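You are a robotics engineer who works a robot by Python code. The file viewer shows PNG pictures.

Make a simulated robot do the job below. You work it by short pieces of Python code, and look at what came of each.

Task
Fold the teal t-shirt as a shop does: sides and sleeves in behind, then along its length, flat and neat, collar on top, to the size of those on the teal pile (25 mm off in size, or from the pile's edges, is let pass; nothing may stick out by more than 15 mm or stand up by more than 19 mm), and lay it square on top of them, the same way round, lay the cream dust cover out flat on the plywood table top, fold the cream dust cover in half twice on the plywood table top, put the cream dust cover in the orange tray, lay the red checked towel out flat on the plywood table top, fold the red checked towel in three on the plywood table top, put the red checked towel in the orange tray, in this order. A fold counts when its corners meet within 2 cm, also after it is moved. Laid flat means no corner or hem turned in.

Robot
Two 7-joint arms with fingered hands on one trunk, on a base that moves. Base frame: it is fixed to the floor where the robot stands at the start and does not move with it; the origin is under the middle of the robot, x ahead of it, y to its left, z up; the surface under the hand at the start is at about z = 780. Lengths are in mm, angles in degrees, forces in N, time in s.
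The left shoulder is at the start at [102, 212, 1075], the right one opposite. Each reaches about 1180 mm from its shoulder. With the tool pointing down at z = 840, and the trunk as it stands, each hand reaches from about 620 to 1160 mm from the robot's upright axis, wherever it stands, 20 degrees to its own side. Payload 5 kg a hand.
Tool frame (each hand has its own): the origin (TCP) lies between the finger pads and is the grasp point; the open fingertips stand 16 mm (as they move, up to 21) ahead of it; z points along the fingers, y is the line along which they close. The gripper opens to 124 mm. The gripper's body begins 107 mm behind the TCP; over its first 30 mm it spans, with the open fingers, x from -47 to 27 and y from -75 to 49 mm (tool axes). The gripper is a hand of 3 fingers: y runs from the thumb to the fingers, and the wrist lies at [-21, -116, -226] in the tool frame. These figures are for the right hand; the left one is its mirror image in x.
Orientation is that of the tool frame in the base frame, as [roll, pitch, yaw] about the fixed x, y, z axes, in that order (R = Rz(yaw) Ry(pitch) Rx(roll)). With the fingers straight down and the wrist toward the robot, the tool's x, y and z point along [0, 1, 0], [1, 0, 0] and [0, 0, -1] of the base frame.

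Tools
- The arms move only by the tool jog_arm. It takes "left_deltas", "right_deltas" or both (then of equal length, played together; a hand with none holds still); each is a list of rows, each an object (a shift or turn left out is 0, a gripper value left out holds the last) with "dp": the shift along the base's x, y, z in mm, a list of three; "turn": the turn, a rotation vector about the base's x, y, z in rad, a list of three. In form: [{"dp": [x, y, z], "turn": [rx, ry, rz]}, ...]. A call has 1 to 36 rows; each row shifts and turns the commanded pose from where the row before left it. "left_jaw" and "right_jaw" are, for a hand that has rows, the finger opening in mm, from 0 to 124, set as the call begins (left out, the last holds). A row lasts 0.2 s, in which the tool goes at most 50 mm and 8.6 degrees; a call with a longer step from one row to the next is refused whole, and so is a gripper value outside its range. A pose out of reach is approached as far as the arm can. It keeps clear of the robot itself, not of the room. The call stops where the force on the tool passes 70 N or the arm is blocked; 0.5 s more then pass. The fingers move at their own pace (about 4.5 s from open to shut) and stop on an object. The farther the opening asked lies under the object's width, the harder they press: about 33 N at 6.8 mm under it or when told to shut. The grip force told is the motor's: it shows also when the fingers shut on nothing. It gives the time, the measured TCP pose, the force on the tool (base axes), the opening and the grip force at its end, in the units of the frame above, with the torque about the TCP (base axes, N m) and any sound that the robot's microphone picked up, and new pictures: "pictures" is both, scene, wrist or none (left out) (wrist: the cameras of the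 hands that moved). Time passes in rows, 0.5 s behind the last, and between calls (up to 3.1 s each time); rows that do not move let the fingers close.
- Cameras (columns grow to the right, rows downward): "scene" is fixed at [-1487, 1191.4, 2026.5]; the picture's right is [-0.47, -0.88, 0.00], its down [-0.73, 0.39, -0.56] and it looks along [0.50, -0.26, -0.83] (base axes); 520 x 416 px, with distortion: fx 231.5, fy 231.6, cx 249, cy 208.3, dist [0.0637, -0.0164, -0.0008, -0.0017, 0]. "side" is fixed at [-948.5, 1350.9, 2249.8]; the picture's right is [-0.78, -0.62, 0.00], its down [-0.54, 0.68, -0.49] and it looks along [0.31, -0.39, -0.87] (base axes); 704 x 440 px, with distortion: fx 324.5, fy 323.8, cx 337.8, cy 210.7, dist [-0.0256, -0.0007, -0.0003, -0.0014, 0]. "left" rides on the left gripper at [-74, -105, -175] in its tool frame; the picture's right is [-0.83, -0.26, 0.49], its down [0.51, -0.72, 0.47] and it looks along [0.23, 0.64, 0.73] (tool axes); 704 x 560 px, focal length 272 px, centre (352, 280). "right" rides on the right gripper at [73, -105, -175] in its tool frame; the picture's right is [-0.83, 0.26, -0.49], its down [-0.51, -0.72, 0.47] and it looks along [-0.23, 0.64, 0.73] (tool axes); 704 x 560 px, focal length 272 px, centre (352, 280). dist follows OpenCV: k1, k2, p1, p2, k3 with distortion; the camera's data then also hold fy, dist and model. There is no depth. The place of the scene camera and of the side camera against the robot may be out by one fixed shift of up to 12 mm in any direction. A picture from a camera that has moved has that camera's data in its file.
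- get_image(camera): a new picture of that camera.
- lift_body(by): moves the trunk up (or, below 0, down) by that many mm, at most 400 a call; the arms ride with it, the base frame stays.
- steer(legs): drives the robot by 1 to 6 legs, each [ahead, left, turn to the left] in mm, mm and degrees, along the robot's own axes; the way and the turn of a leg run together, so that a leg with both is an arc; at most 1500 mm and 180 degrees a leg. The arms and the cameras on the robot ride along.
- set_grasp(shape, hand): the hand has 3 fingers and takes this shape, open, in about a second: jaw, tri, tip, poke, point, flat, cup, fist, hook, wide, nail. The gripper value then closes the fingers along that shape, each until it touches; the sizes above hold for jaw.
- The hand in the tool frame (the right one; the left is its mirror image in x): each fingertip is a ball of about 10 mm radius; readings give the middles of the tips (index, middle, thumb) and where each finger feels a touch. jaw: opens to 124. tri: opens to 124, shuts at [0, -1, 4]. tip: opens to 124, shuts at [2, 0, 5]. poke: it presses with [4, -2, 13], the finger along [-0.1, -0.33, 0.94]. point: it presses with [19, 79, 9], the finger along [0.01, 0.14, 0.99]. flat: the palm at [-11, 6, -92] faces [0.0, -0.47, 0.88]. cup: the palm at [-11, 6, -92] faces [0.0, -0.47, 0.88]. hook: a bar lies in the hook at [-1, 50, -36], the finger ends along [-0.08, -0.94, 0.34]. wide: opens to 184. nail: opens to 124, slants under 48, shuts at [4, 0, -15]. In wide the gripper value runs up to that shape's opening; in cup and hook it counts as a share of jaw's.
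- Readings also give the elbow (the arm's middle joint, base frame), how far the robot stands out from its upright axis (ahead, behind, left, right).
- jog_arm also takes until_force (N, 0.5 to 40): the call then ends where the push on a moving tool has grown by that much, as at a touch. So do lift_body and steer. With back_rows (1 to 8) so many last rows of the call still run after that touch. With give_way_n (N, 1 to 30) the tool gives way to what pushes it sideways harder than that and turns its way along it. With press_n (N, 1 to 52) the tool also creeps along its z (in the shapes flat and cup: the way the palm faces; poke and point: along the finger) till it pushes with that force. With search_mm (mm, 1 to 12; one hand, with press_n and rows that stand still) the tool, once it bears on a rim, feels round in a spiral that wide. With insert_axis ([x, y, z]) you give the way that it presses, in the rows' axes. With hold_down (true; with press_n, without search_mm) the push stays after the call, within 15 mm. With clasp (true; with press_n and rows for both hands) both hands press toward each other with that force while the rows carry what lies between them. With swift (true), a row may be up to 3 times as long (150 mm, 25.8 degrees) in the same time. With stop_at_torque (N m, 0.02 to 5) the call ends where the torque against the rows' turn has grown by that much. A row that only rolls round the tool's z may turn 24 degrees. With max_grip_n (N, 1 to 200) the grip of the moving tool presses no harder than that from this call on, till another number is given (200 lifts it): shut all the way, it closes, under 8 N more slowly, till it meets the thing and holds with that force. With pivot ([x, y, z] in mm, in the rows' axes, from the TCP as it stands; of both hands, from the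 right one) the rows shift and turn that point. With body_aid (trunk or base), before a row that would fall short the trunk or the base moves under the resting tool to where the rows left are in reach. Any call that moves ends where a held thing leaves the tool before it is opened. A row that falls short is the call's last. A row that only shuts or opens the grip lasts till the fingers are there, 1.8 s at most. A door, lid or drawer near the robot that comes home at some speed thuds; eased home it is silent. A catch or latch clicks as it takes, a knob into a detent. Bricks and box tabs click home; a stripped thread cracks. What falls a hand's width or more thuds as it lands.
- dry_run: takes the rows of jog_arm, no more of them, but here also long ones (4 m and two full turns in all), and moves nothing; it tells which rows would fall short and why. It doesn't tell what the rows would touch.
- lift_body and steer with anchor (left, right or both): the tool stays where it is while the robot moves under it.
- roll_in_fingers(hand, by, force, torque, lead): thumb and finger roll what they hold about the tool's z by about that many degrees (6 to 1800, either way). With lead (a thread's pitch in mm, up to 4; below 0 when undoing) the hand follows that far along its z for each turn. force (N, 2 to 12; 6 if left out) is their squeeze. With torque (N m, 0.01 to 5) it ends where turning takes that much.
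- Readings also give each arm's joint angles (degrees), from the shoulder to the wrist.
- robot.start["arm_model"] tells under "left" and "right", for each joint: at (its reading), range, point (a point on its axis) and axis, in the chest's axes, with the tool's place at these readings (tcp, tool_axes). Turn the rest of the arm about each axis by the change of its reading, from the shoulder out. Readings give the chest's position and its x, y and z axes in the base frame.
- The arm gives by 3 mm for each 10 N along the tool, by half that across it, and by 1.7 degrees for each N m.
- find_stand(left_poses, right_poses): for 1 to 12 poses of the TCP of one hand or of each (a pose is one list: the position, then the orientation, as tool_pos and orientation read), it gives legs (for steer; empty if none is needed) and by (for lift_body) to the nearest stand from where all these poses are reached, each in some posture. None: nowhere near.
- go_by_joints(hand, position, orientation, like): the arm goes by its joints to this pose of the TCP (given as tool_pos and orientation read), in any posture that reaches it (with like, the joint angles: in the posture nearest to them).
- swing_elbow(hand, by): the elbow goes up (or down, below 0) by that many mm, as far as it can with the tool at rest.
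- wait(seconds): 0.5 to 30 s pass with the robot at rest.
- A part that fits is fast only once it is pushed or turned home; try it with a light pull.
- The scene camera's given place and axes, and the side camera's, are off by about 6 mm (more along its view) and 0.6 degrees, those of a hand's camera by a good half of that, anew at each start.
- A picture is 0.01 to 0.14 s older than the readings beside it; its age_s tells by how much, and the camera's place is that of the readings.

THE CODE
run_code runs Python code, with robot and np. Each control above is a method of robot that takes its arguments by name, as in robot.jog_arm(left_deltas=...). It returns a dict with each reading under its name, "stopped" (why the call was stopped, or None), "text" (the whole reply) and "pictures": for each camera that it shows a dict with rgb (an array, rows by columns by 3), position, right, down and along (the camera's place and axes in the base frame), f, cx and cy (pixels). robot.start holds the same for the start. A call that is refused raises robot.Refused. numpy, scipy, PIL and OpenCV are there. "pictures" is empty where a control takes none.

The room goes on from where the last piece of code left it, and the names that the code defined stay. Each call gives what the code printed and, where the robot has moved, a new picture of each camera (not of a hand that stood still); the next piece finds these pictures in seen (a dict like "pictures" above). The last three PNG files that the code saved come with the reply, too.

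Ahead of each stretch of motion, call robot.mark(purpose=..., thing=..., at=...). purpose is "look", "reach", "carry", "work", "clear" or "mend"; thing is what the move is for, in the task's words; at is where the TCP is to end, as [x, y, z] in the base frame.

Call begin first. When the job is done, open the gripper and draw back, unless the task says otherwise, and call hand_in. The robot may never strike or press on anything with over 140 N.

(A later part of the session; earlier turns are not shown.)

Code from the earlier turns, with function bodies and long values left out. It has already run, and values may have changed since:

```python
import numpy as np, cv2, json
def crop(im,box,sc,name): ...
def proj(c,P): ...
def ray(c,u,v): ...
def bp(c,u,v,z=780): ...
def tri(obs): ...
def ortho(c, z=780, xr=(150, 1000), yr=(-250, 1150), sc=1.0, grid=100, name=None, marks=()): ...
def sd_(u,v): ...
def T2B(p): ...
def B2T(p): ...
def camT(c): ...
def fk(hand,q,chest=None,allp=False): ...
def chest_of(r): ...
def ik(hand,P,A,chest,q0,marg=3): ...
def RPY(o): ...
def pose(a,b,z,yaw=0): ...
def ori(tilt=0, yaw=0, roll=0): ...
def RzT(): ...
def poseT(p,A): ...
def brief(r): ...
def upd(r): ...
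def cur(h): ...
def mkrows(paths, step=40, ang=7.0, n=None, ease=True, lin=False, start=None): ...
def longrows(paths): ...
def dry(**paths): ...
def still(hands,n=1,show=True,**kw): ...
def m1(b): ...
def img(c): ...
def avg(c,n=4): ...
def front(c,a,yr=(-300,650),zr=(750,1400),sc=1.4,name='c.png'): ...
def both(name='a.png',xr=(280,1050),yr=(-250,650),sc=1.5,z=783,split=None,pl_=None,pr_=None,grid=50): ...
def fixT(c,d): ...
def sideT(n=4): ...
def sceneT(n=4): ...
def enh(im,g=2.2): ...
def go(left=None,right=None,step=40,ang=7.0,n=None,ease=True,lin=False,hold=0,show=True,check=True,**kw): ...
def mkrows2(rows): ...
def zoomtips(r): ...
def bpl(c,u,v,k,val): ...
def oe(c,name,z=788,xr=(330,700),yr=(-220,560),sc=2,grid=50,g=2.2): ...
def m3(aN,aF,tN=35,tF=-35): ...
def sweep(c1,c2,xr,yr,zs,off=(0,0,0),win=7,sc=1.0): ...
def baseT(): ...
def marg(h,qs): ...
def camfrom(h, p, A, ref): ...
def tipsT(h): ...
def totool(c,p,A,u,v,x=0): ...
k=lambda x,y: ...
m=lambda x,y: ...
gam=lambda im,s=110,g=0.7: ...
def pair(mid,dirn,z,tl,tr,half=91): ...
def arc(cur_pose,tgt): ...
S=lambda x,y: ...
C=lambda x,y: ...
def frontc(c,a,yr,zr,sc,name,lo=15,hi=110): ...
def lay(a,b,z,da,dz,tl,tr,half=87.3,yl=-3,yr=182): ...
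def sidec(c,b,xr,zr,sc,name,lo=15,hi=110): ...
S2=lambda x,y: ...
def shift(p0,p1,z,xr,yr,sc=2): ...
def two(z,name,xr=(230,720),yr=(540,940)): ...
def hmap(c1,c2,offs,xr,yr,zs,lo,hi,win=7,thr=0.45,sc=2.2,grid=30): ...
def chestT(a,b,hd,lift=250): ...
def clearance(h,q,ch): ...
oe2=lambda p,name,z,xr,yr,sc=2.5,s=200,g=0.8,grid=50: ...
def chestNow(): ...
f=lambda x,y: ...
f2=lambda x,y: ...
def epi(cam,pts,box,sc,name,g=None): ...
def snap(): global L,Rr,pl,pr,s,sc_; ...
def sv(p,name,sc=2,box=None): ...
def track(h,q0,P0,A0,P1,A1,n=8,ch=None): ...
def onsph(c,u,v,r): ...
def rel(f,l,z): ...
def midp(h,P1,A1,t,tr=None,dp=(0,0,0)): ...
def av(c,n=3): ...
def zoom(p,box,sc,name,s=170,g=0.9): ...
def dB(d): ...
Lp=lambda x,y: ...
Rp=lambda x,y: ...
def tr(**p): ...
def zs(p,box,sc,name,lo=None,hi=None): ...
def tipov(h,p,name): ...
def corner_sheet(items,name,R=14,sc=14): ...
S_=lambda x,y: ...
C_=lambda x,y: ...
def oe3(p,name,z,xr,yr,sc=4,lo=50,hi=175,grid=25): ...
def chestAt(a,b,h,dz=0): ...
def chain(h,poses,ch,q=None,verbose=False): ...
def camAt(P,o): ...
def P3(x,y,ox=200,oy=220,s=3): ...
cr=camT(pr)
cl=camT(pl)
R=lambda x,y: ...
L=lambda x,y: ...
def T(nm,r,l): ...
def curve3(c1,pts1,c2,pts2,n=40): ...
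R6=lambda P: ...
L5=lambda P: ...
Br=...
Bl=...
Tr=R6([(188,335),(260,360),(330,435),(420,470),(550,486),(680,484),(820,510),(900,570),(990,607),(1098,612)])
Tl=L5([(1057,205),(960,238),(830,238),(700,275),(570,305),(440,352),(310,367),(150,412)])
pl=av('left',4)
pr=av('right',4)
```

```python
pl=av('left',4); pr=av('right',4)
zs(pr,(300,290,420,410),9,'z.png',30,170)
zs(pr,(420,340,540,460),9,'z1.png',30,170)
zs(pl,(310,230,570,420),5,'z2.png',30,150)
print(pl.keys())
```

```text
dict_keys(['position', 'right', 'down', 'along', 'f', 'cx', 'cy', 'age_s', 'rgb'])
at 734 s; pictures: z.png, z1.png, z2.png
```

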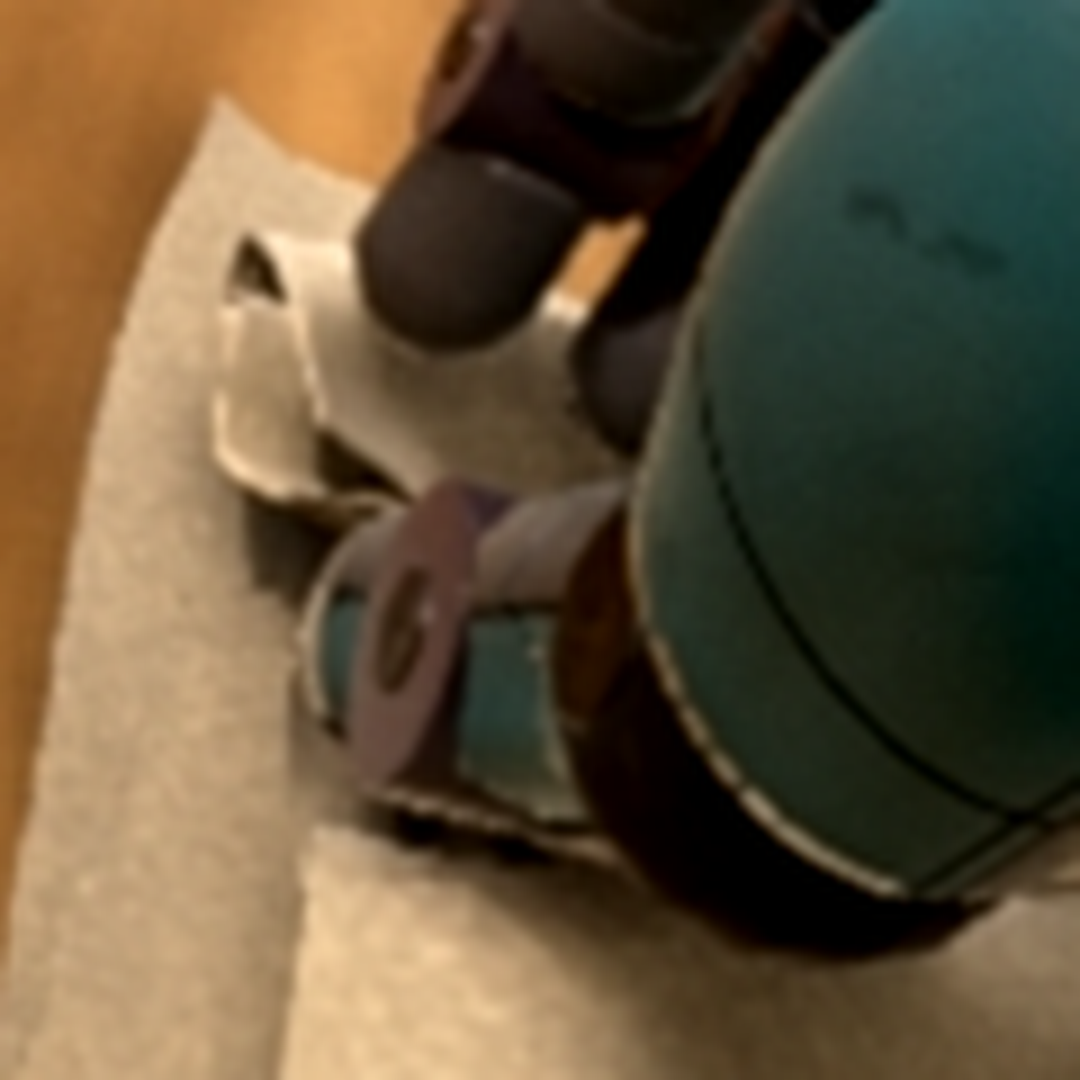

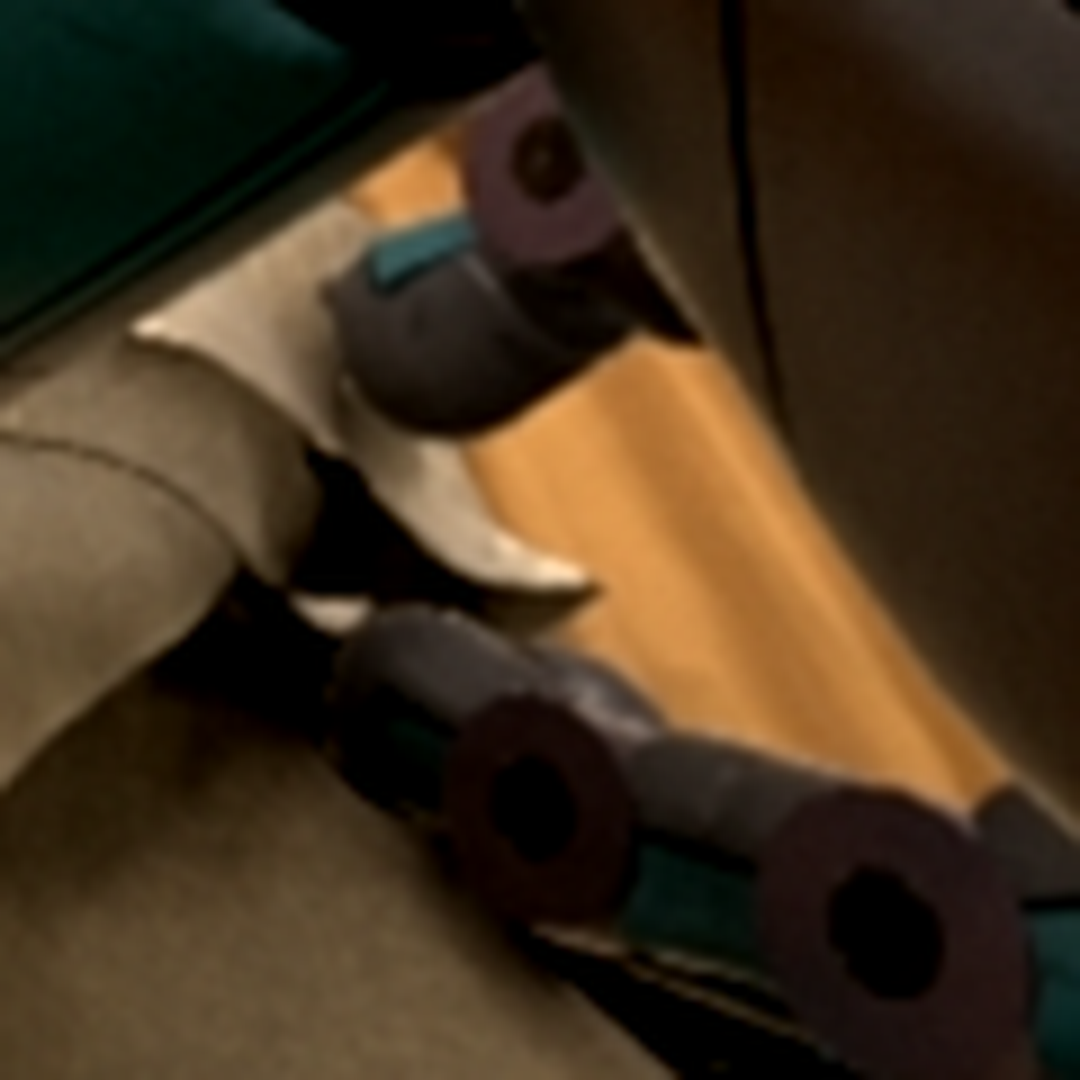

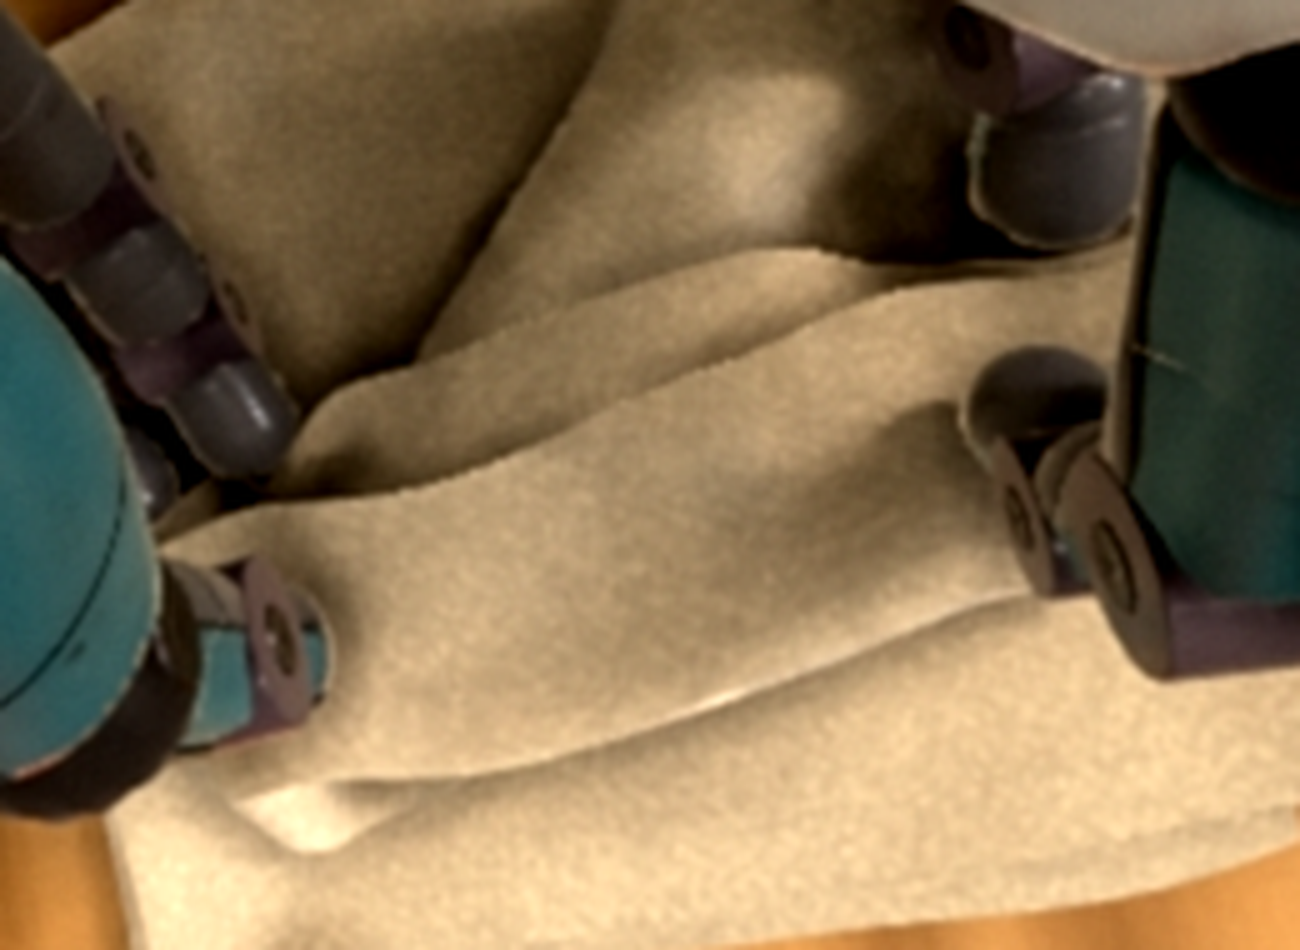

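```python
upd(robot.wait(seconds=0.5))
print(tipsT('left'),tipsT('right'))
cr=camT(pr); cl=camT(pl)
R9=lambda P:[(300+x/9,290+y/9) for x,y in P]; L5=lambda P:[(310+x/5-2,230+y/5) for x,y in P]; R9b=lambda P:[(420+x/9,340+y/9) for x,y in P]
Bl=L5([(1250,200),(1135,240),(1060,264),(960,266),(880,262),(800,247)])
for o in curve3(cr,R9([(222,455),(290,500),(390,505)]),cl,Bl): print('B',o)
Tl=L5([(1250,225),(1135,262),(1060,283),(960,284),(880,295),(780,335)])
for o in curve3(cr,R9([(322,425),(400,490)]),cl,Tl): print('T',o)
Bl=L5([(640,280),(420,360),(340,385),(300,425),(280,480),(250,500),(215,487),(160,530),(130,560)])
for o in curve3(cr,R9b([(5,430),(130,465),(235,555),(290,595),(340,630),(500,635),(595,585)]),cl,Bl): print('Bfar',o)
Tl=L5([(620,402),(500,460),(380,495),(270,505),(165,550),(130,570)])
for o in curve3(cr,R9b([(135,330),(240,375),(330,450),(420,550),(500,585),(595,585)]),cl,Tl): print('Tfar',o)
```

```text
[[800.2 293.9 801.9]
 [823.9 301.7 802.4]
 [798.3 326.8 821.6]] [[664.  314.  818.5]
 [688.1 316.1 818.2]
 [673.5 285.  801.9]]
B ([653.0, 290.0, 802.0], np.float64(1.3))
B ([661.0, 291.0, 801.0], np.float64(0.0))
B ([668.0, 292.0, 805.0], np.float64(0.4))
T ([660.0, 293.0, 808.0], np.float64(0.7))
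T ([669.0, 294.0, 805.0], np.float64(0.9))
Bfar ([736.0, 284.0, 812.0], np.float64(0.8))
Bfar ([751.0, 287.0, 813.0], np.float64(1.1))
Bfar ([767.0, 289.0, 809.0], np.float64(0.1))
Bfar ([776.0, 290.0, 808.0], np.float64(0.7))
Bfar ([796.0, 303.0, 799.0], np.float64(0.0))
Bfar ([813.0, 307.0, 806.0], np.float64(0.2))
Bfar ([819.0, 311.0, 815.0], np.float64(3.3))
Tfar ([755.0, 305.0, 816.0], np.float64(0.3))
Tfar ([769.0, 307.0, 816.0], np.float64(0.0))
Tfar ([783.0, 307.0, 814.0], np.float64(0.1))
Tfar ([799.0, 308.0, 809.0], np.float64(0.6))
Tfar ([812.0, 311.0, 809.0], np.float64(0.8))
Tfar ([820.0, 312.0, 814.0], np.float64(4.8))
at 735 s; pictures: scene, side
```

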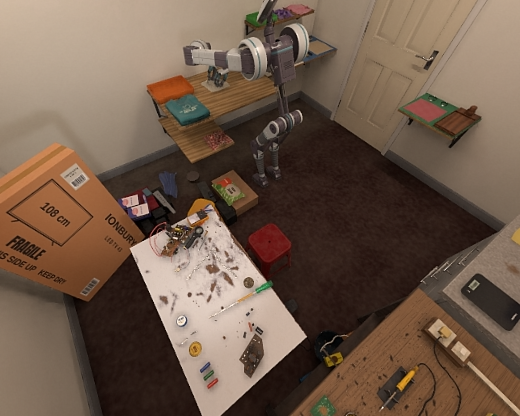

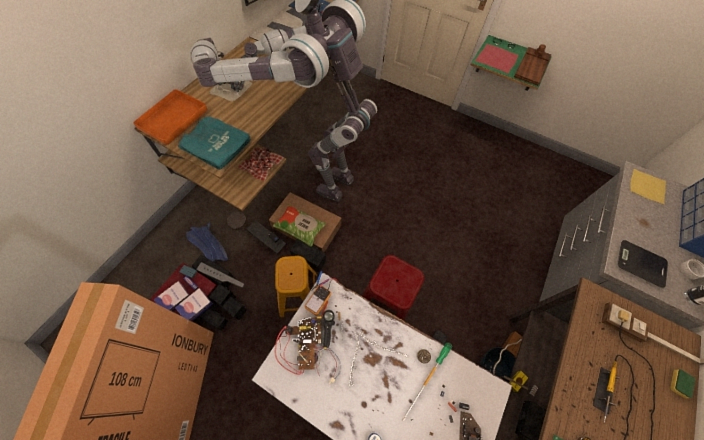

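```python
go(right=[([674,302,809],ori(5,92))],left=[([805,314.5,811.3],ori(-5,-72))],n=5,right_jaw=14,left_jaw=18)
print(tipsT('left'),tipsT('right'))
pl=av('left',3); pr=av('right',3)
zs(pr,(280,280,420,420),7,'z.png',30,170)
zs(pr,(400,320,540,460),7,'z1.png',30,170)
zs(pl,(310,230,600,440),4,'z2.png',30,150)
```

```text
stopped: stopped in row 2 (left hand): the held thing left the tool; the commanded pose is now the measured one | t 735.6
left T [804.8 309.9 814.7] ori [-153.8, -0.1, 24.3] F [0.3, 0.2, 0.7] open 16.5 grip 0.1 q [107.1, 33.8, -99.2, 77.3, 91.2, -65.2, -29.2] elb [ 495.  594. 1186.]
right T [674.3 298.  813.9] ori [154.0, 0.1, -171.7] F [1.4, 1.1, 0.9] open 13.2 grip 0.0 q [82.7, 28.9, -78.5, 90.1, 112.3, -37.7, -60.4] elb [ 455. -266. 1023.]
[[800.3 294.  802.2]
 [824.  301.8 802.7]
 [798.1 328.  819.8]] [[664.5 314.3 817.1]
 [688.6 316.3 816.6]
 [674.  284.1 802.5]]
at 736 s; pictures: scene, right, left, side, z.png, z1.png, z2.png
```

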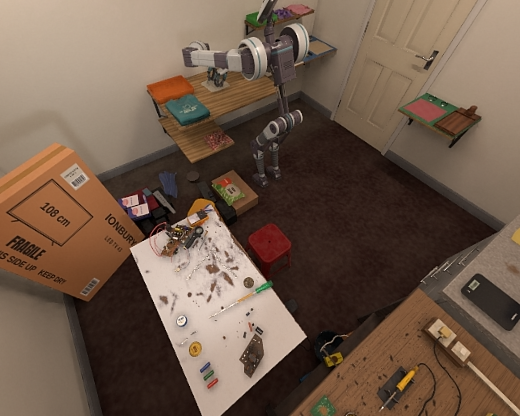

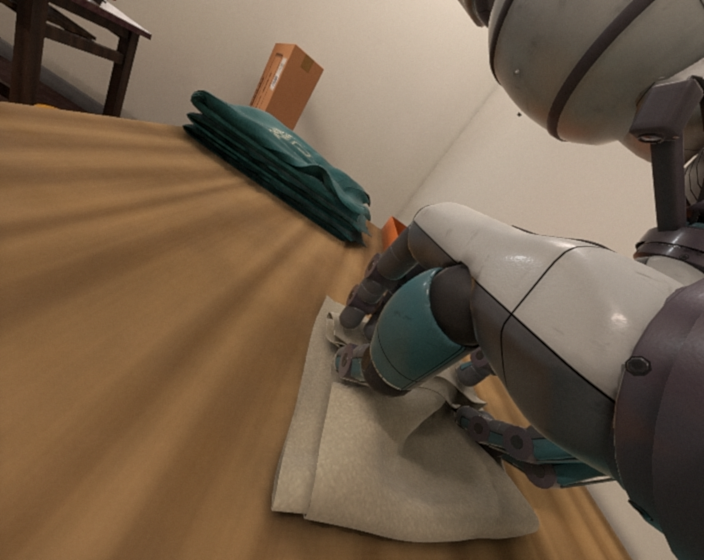

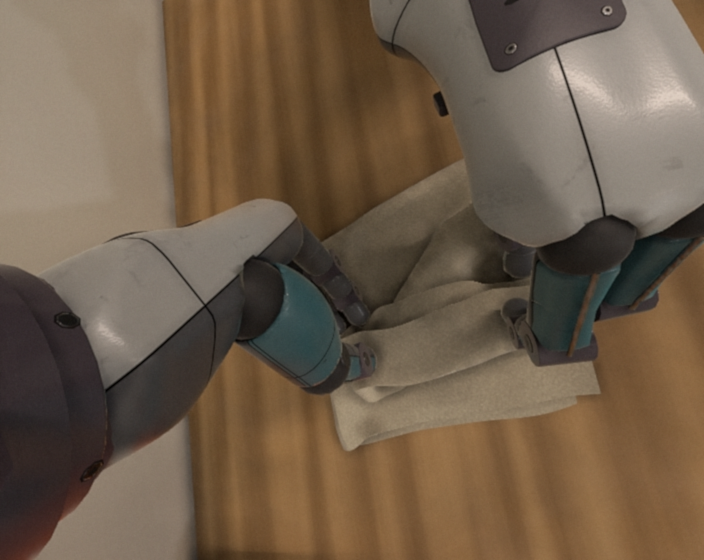

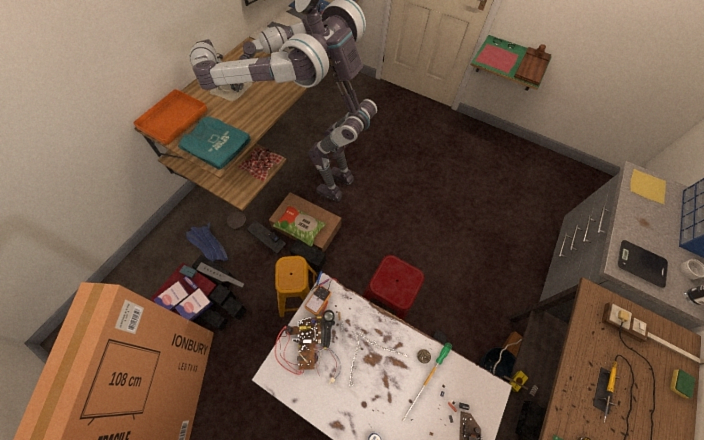

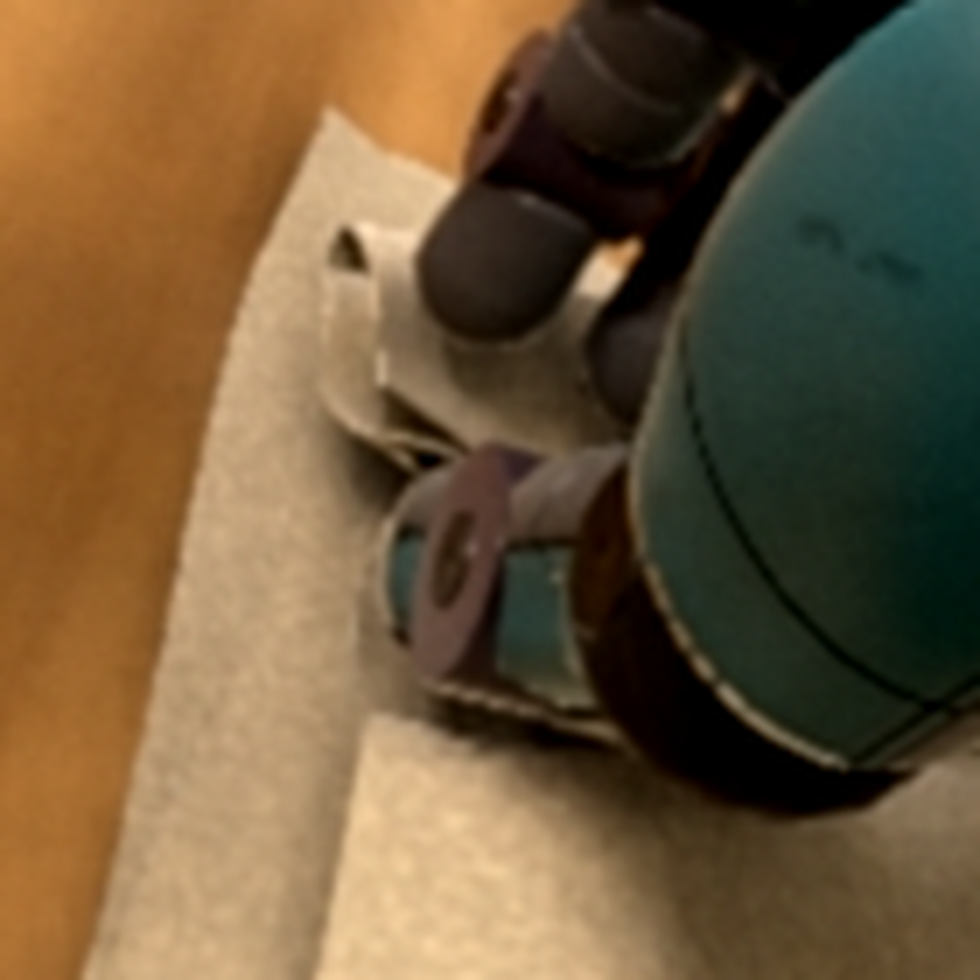

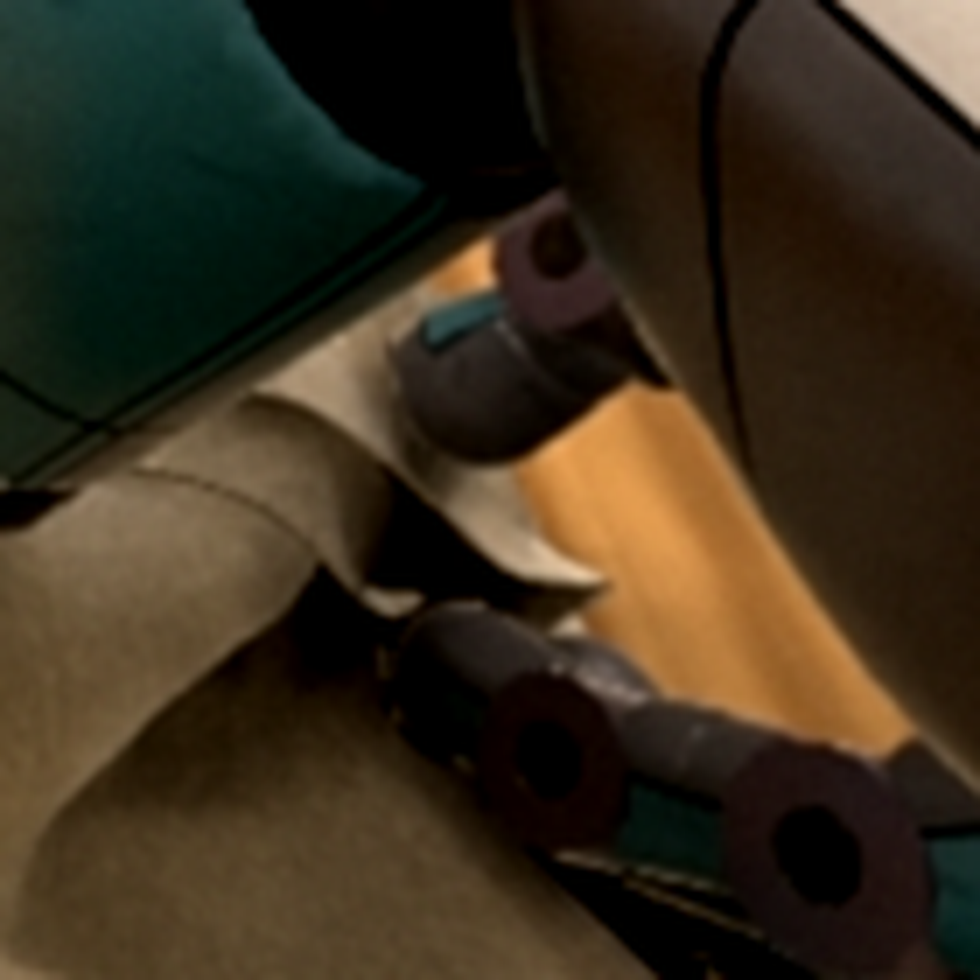

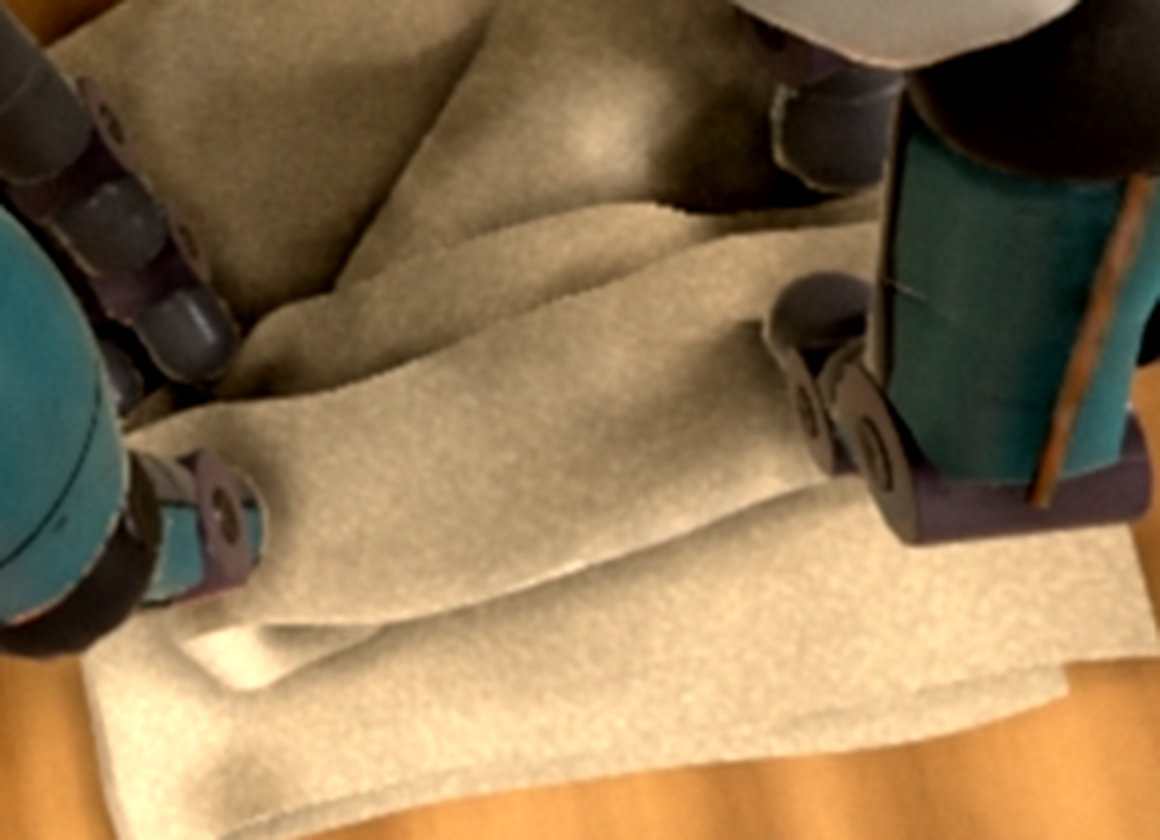

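```python
go(right=[([674,302,809],ori(5,92))],left=[([805,314.5,811.3],ori(-5,-72))],n=5)
print(tipsT('left'),tipsT('right'))
pl=av('left',3); pr=av('right',3)
zs(pr,(280,280,420,420),7,'z.png',30,170)
zs(pr,(400,320,540,460),7,'z1.png',30,170)
zs(pl,(310,230,600,440),4,'z2.png',30,150)
```

```text
stopped: None | t 737.8
left T [804.7 314.4 810.9] ori [-175.0, 0.0, 24.3] F [0.9, 0.9, 0.4] open 16.5 grip 0.1 q [99.0, 43.1, -89.2, 81.6, 100.5, -51.8, -42.0] elb [ 441.  659. 1147.]
right T [674.1 302.2 809.1] ori [175.1, 0.1, -171.6] F [0.6, 0.1, 0.6] open 13.2 grip 0.1 q [97.4, 23.6, -92.8, 90.7, 95.2, -42.9, -34.4] elb [ 514. -224. 1110.]
[[801.2 295.1 804.2]
 [824.9 303.1 804.6]
 [797.9 333.1 808.6]] [[664.3 318.5 806.1]
 [688.5 320.3 805.2]
 [674.  285.1 803.5]]
at 738 s; pictures: scene, right, left, side, z.png, z1.png, z2.png
```

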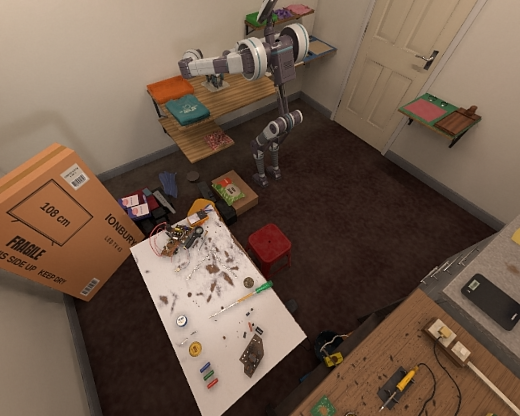

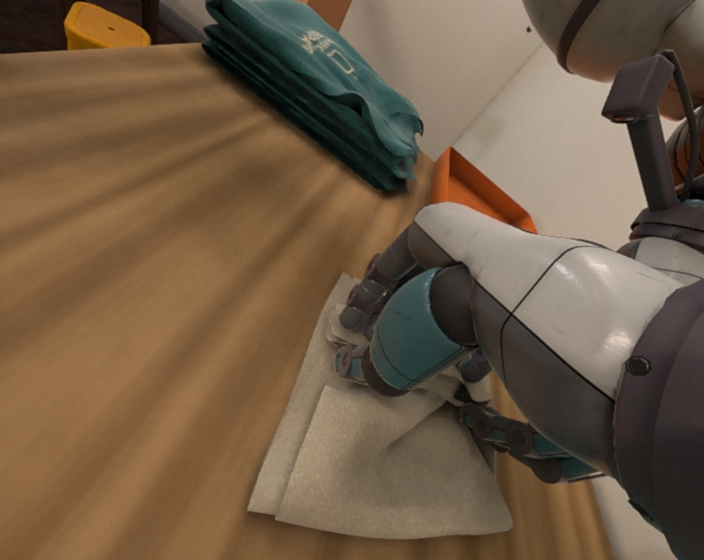

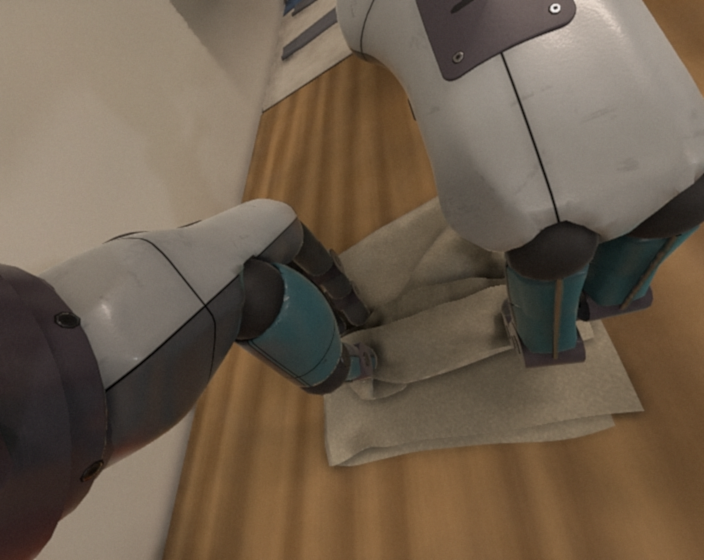

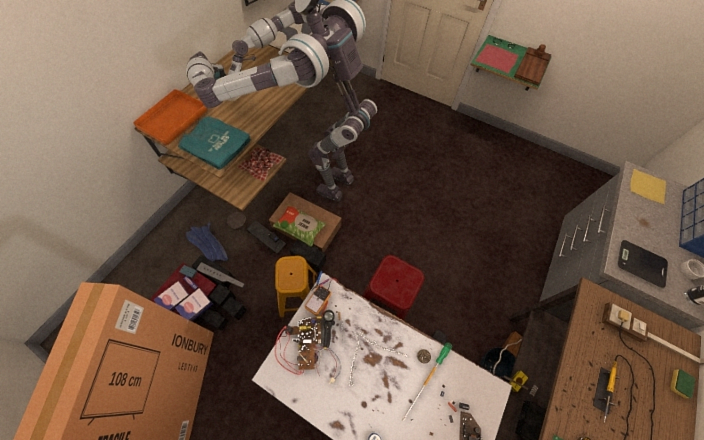

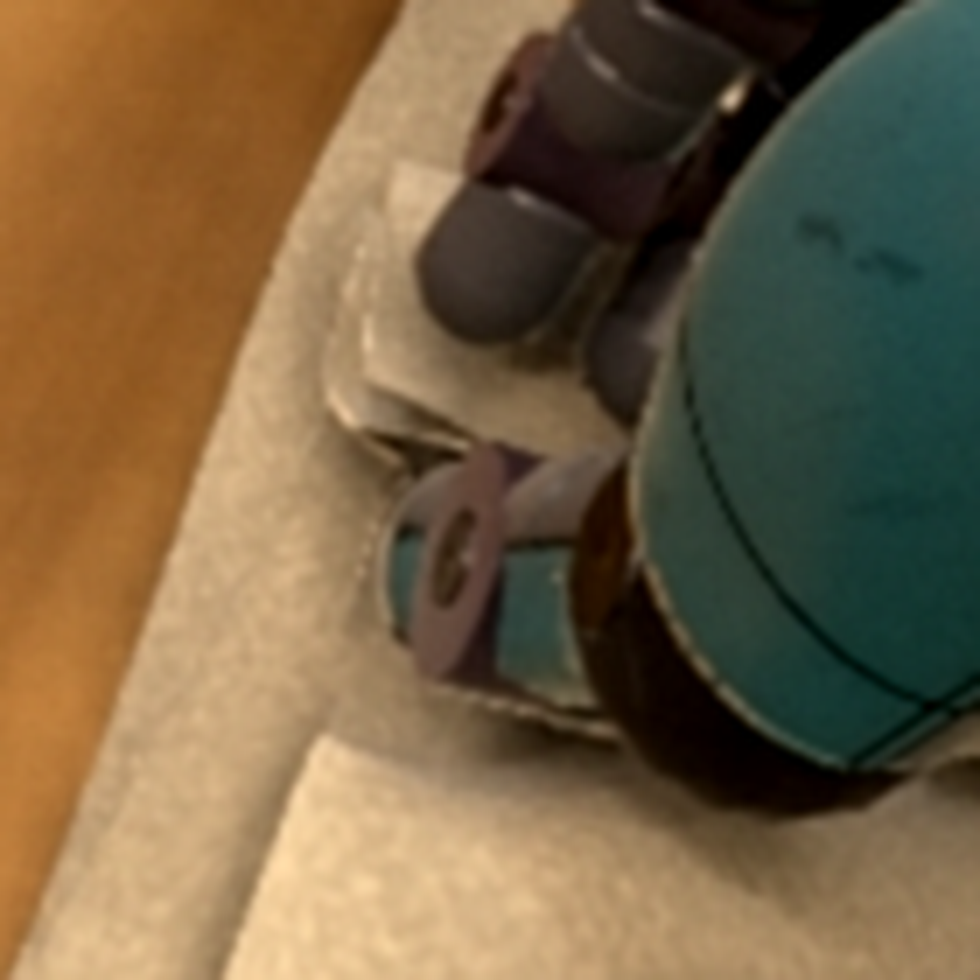

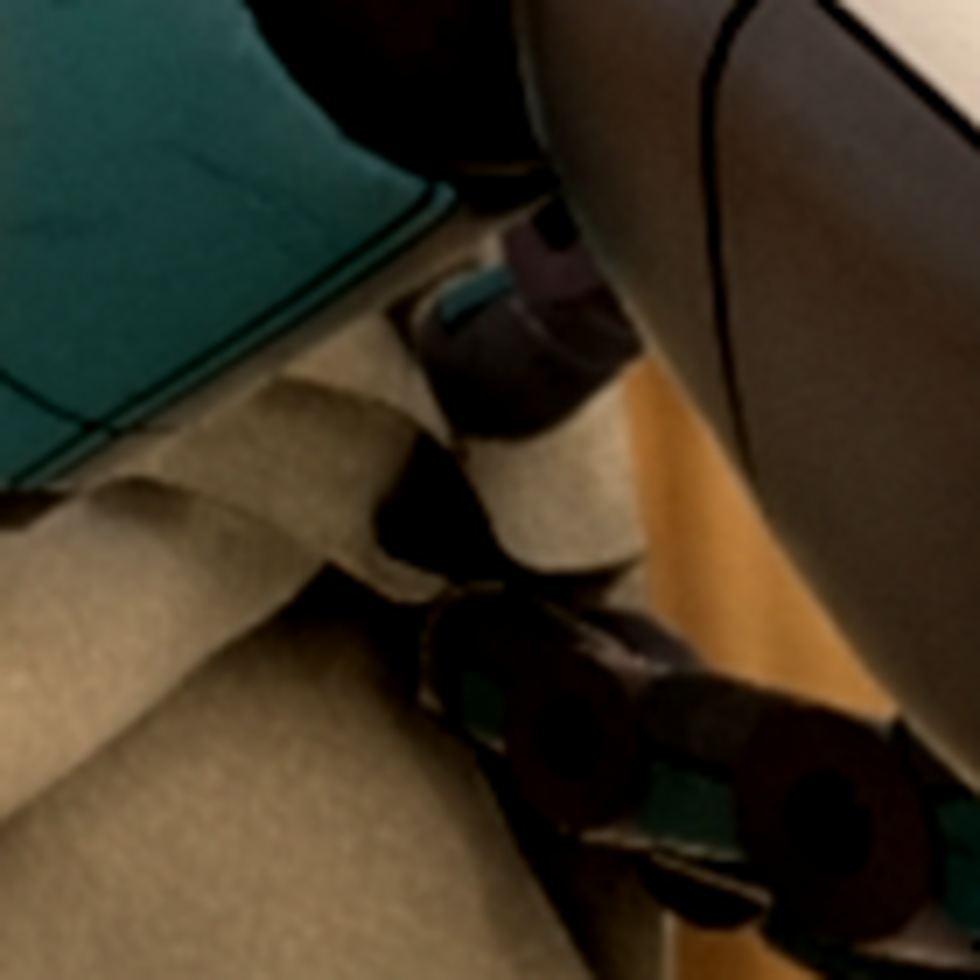

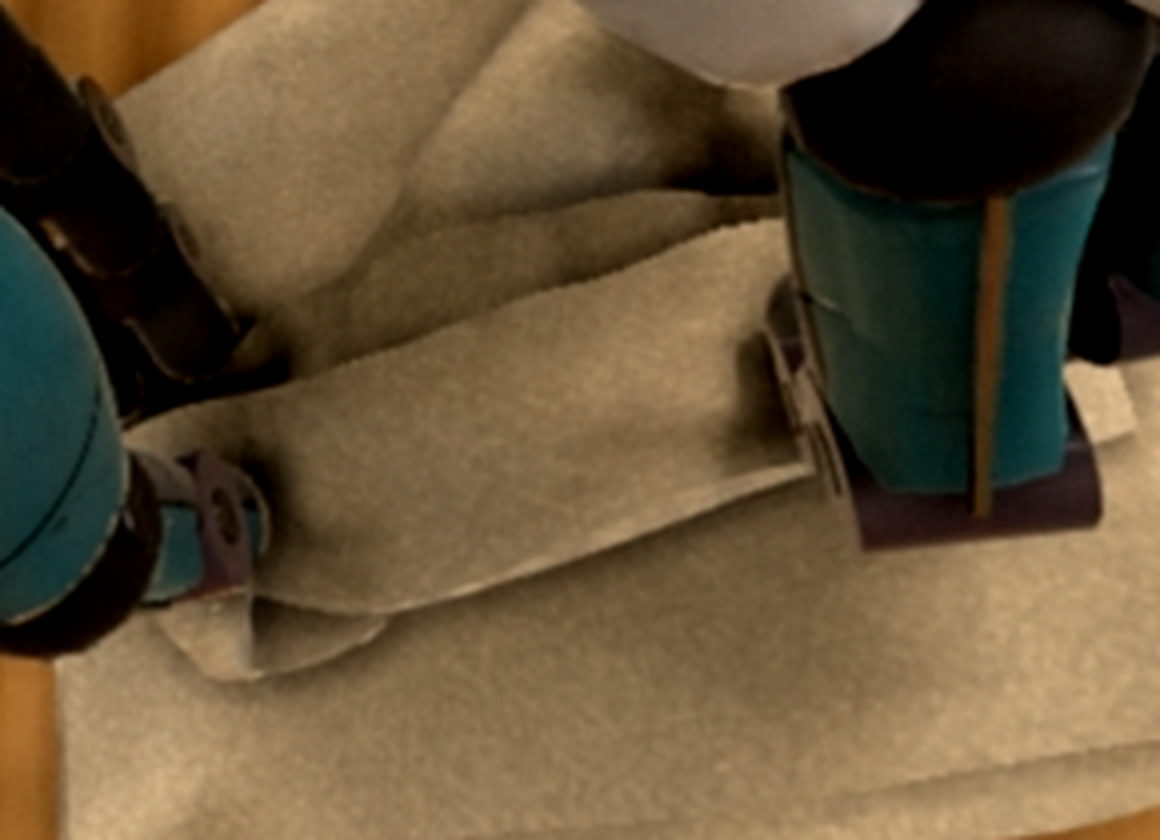

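```python
go(right=[([674,303,805.5],ori(-2,92))],left=[([805,315,806.5],ori(3,-72))],n=3)
print(tipsT('left'),tipsT('right'))
go(right=[([674,309,805.5],ori(-2,92))],left=[([803,323,806.5],ori(3,-72))],n=2,ease=False,hold=5,left_jaw=0,right_jaw=0)
robot.mark(purpose='work',thing='cream dust cover',at=list(T2B([674,315,840])))
go(right=[([674,313,838],ori(-2,92))],left=[([803,326,840],ori(3,-74))],step=10)
pl=av('left',3); pr=av('right',3)
sv(pl,'l.png',3,(260,200,660,520)); sv(pr,'r.png',3,(220,220,560,540))
```

```text
stopped: None | t 738.8
left T [804.7 315.6 806.6] ori [176.9, 0.0, 24.2] F [0.5, 0.5, 0.8] open 16.5 grip 0.1 q [94.7, 45.4, -85.3, 81.6, 107.1, -47.4, -50.0] elb [ 421.  673. 1128.]
right T [673.2 303.1 805.8] ori [-178.0, -0.1, -171.9] F [0.5, 0.0, 0.6] open 13.2 grip 0.1 q [100.3, 20.8, -95.7, 89.8, 91.4, -46.8, -28.1] elb [ 527. -202. 1129.]
[[801.5 295.6 802.4]
 [825.2 303.6 802.8]
 [798.1 333.8 801.5]] [[663.5 318.9 800.8]
 [687.7 320.4 799.8]
 [673.  285.4 802.3]]
stopped: None | t 740.6
left T [803.2 321.7 806.8] ori [176.9, 0.0, 24.2] F [0.6, 0.2, 1.1] open 0.0 grip 32.5 q [94.5, 46.0, -85.0, 81.7, 107.3, -47.6, -50.6] elb [ 418.  677. 1128.]
right T [674.1 309.1 806.1] ori [-178.0, -0.1, -171.8] F [0.3, -0.7, 2.3] open 0.0 grip 33.2 q [100.2, 20.1, -95.6, 89.2, 91.3, -47.0, -28.1] elb [ 528. -196. 1128.]
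stopped: None | t 742.1
left T [803.4 326.8 839.7] ori [177.3, 0.1, 22.5] F [0.5, 0.4, 0.0] open 0.0 grip 32.8 q [97.1, 46.9, -84.9, 82.8, 108.5, -50.7, -50.7] elb [ 418.  682. 1144.]
right T [673.8 312.9 837.4] ori [-178.0, 0.0, -171.3] F [0.7, -0.3, 0.3] open 0.0 grip 32.8 q [102.5, 20.2, -94.9, 90.6, 92.6, -48.5, -27.1] elb [ 534. -197. 1146.]
at 742 s; pictures: scene, right, left, side, l.png, r.png
```

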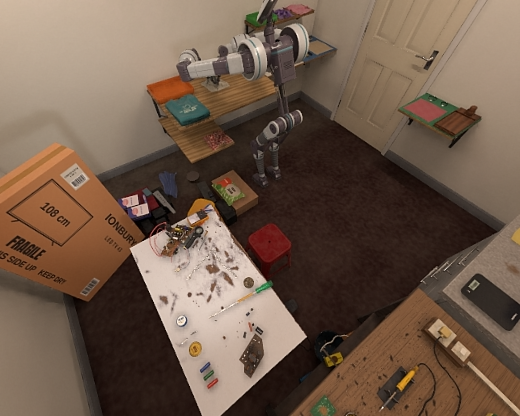

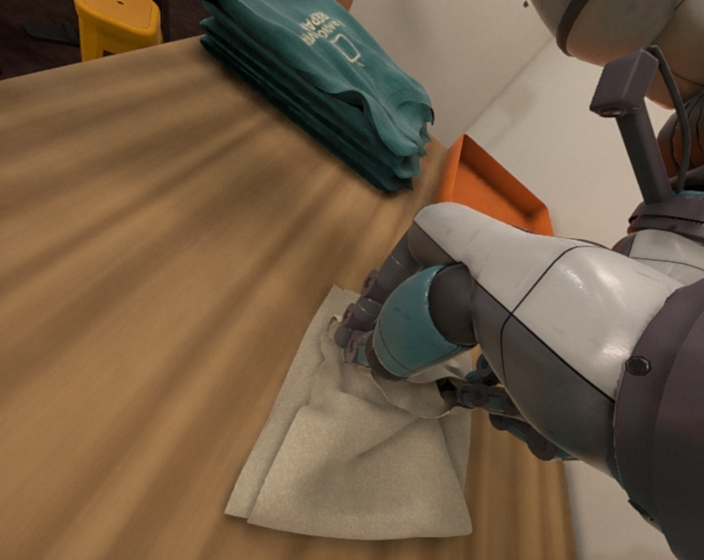

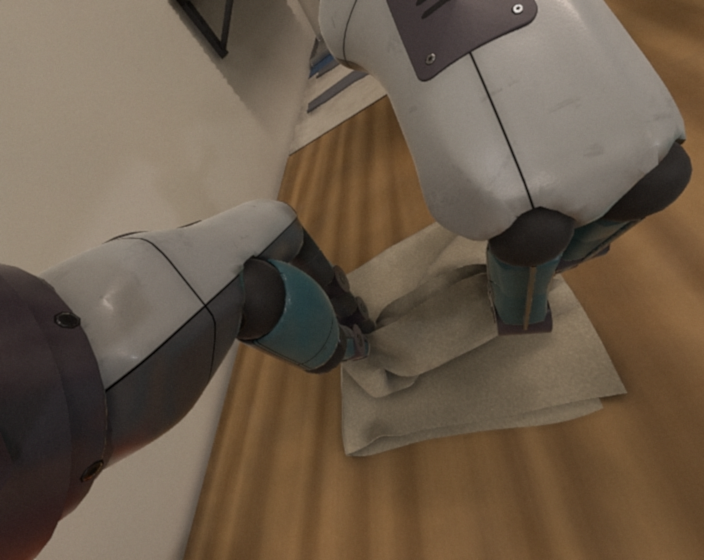

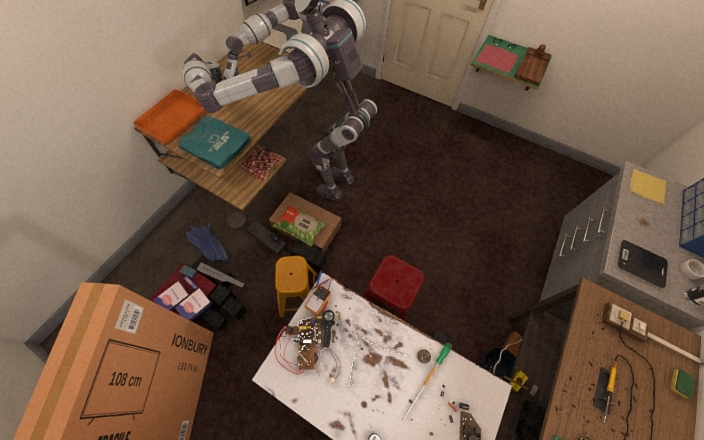

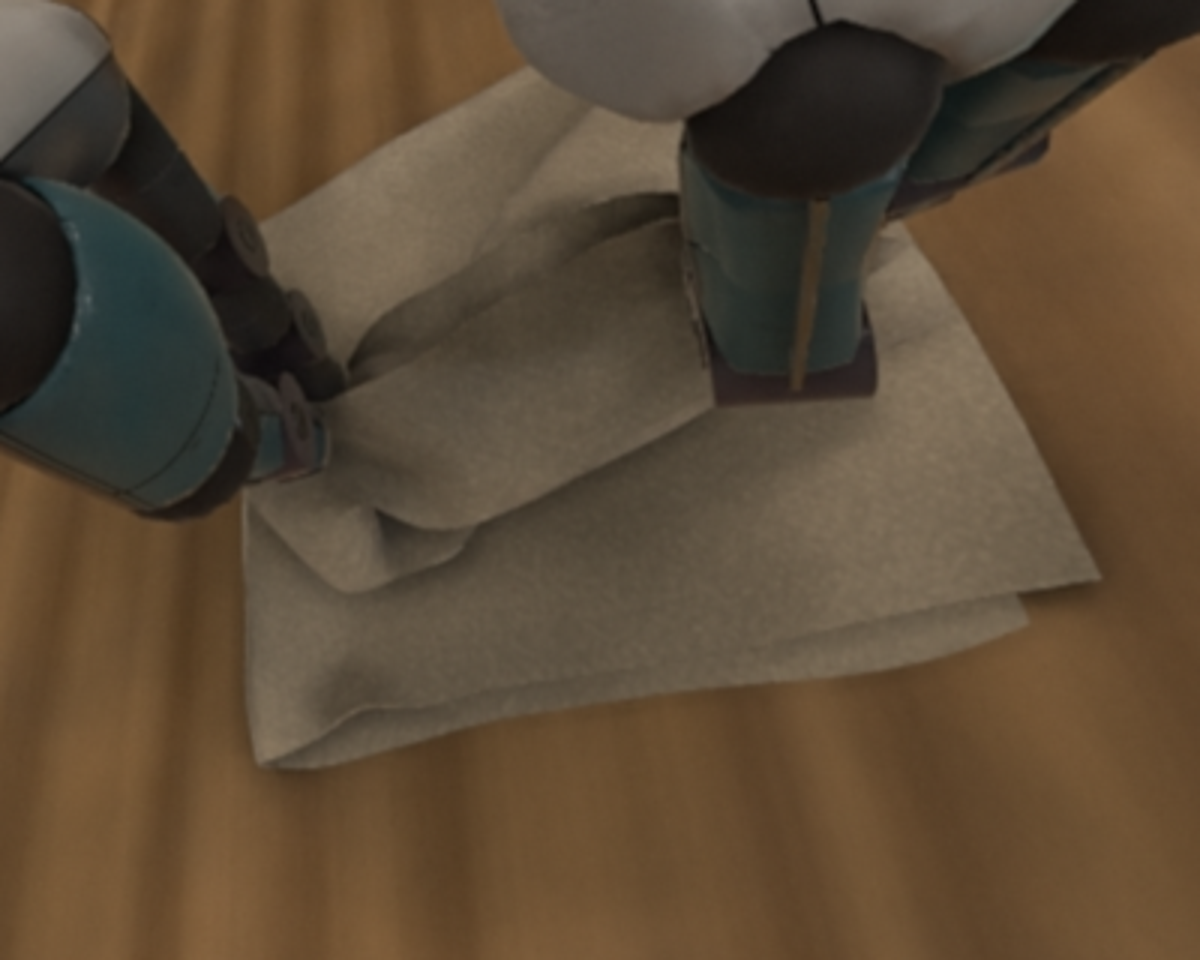

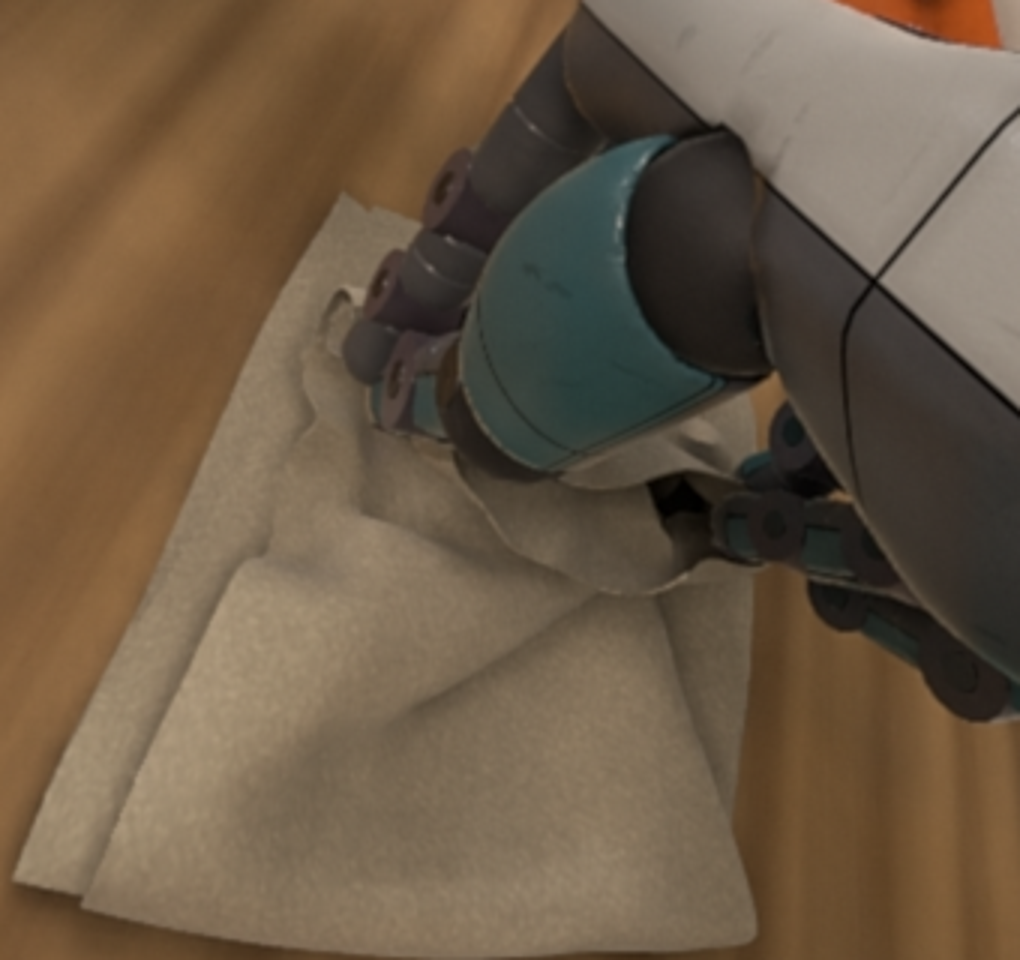

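```python
robot.mark(purpose='work',thing='cream dust cover',at=list(T2B([670,165,985])))
Rp=[([672,305,915],ori(-8,95)),([671,245,970],ori(-5,96)),([670,165,985],ori(0,96))]
Lp=[([812,322,917],ori(8,-80)),([817,265,968],ori(5,-84)),([818,185,980],ori(0,-84))]
dry(right=Rp+[([670,60,925],ori(5,96))],left=Lp+[([818,80,920],ori(-5,-84))])
go(right=Rp,left=Lp,step=25)
pl=av('left',3); pr=av('right',3)
sv(pl,'l.png',3,(260,200,660,560)); sv(pr,'r.png',3,(220,220,600,560))
```

```text
every row is in reach
left fingertips at the last pose, as now bent (base frame): [[795.0, 164.0, 915.0], [821.0, 171.0, 916.0], [804.0, 177.0, 917.0]]
right fingertips at the last pose, as now bent (base frame): [[653.0, 129.0, 922.0], [676.0, 141.0, 921.0], [666.0, 126.0, 921.0]]
stopped: None | t 744.9
left T [816.4 183.6 980.9] ori [180.0, 0.0, 12.3] F [-5.2, -1.5, 0.1] open 0.0 grip 33.0 q [108.5, 34.3, -84.5, 81.2, 108.4, -61.9, -43.7] elb [ 496.  597. 1206.]
right T [671.7 164.9 985.6] ori [179.8, 0.4, -167.7] F [5.9, 1.8, 0.5] open 0.0 grip 32.8 q [109.1, 38.0, -86.7, 102.7, 105.9, -59.1, -37.3] elb [ 483. -332. 1211.]
at 745 s; pictures: scene, right, left, side, l.png, r.png
```

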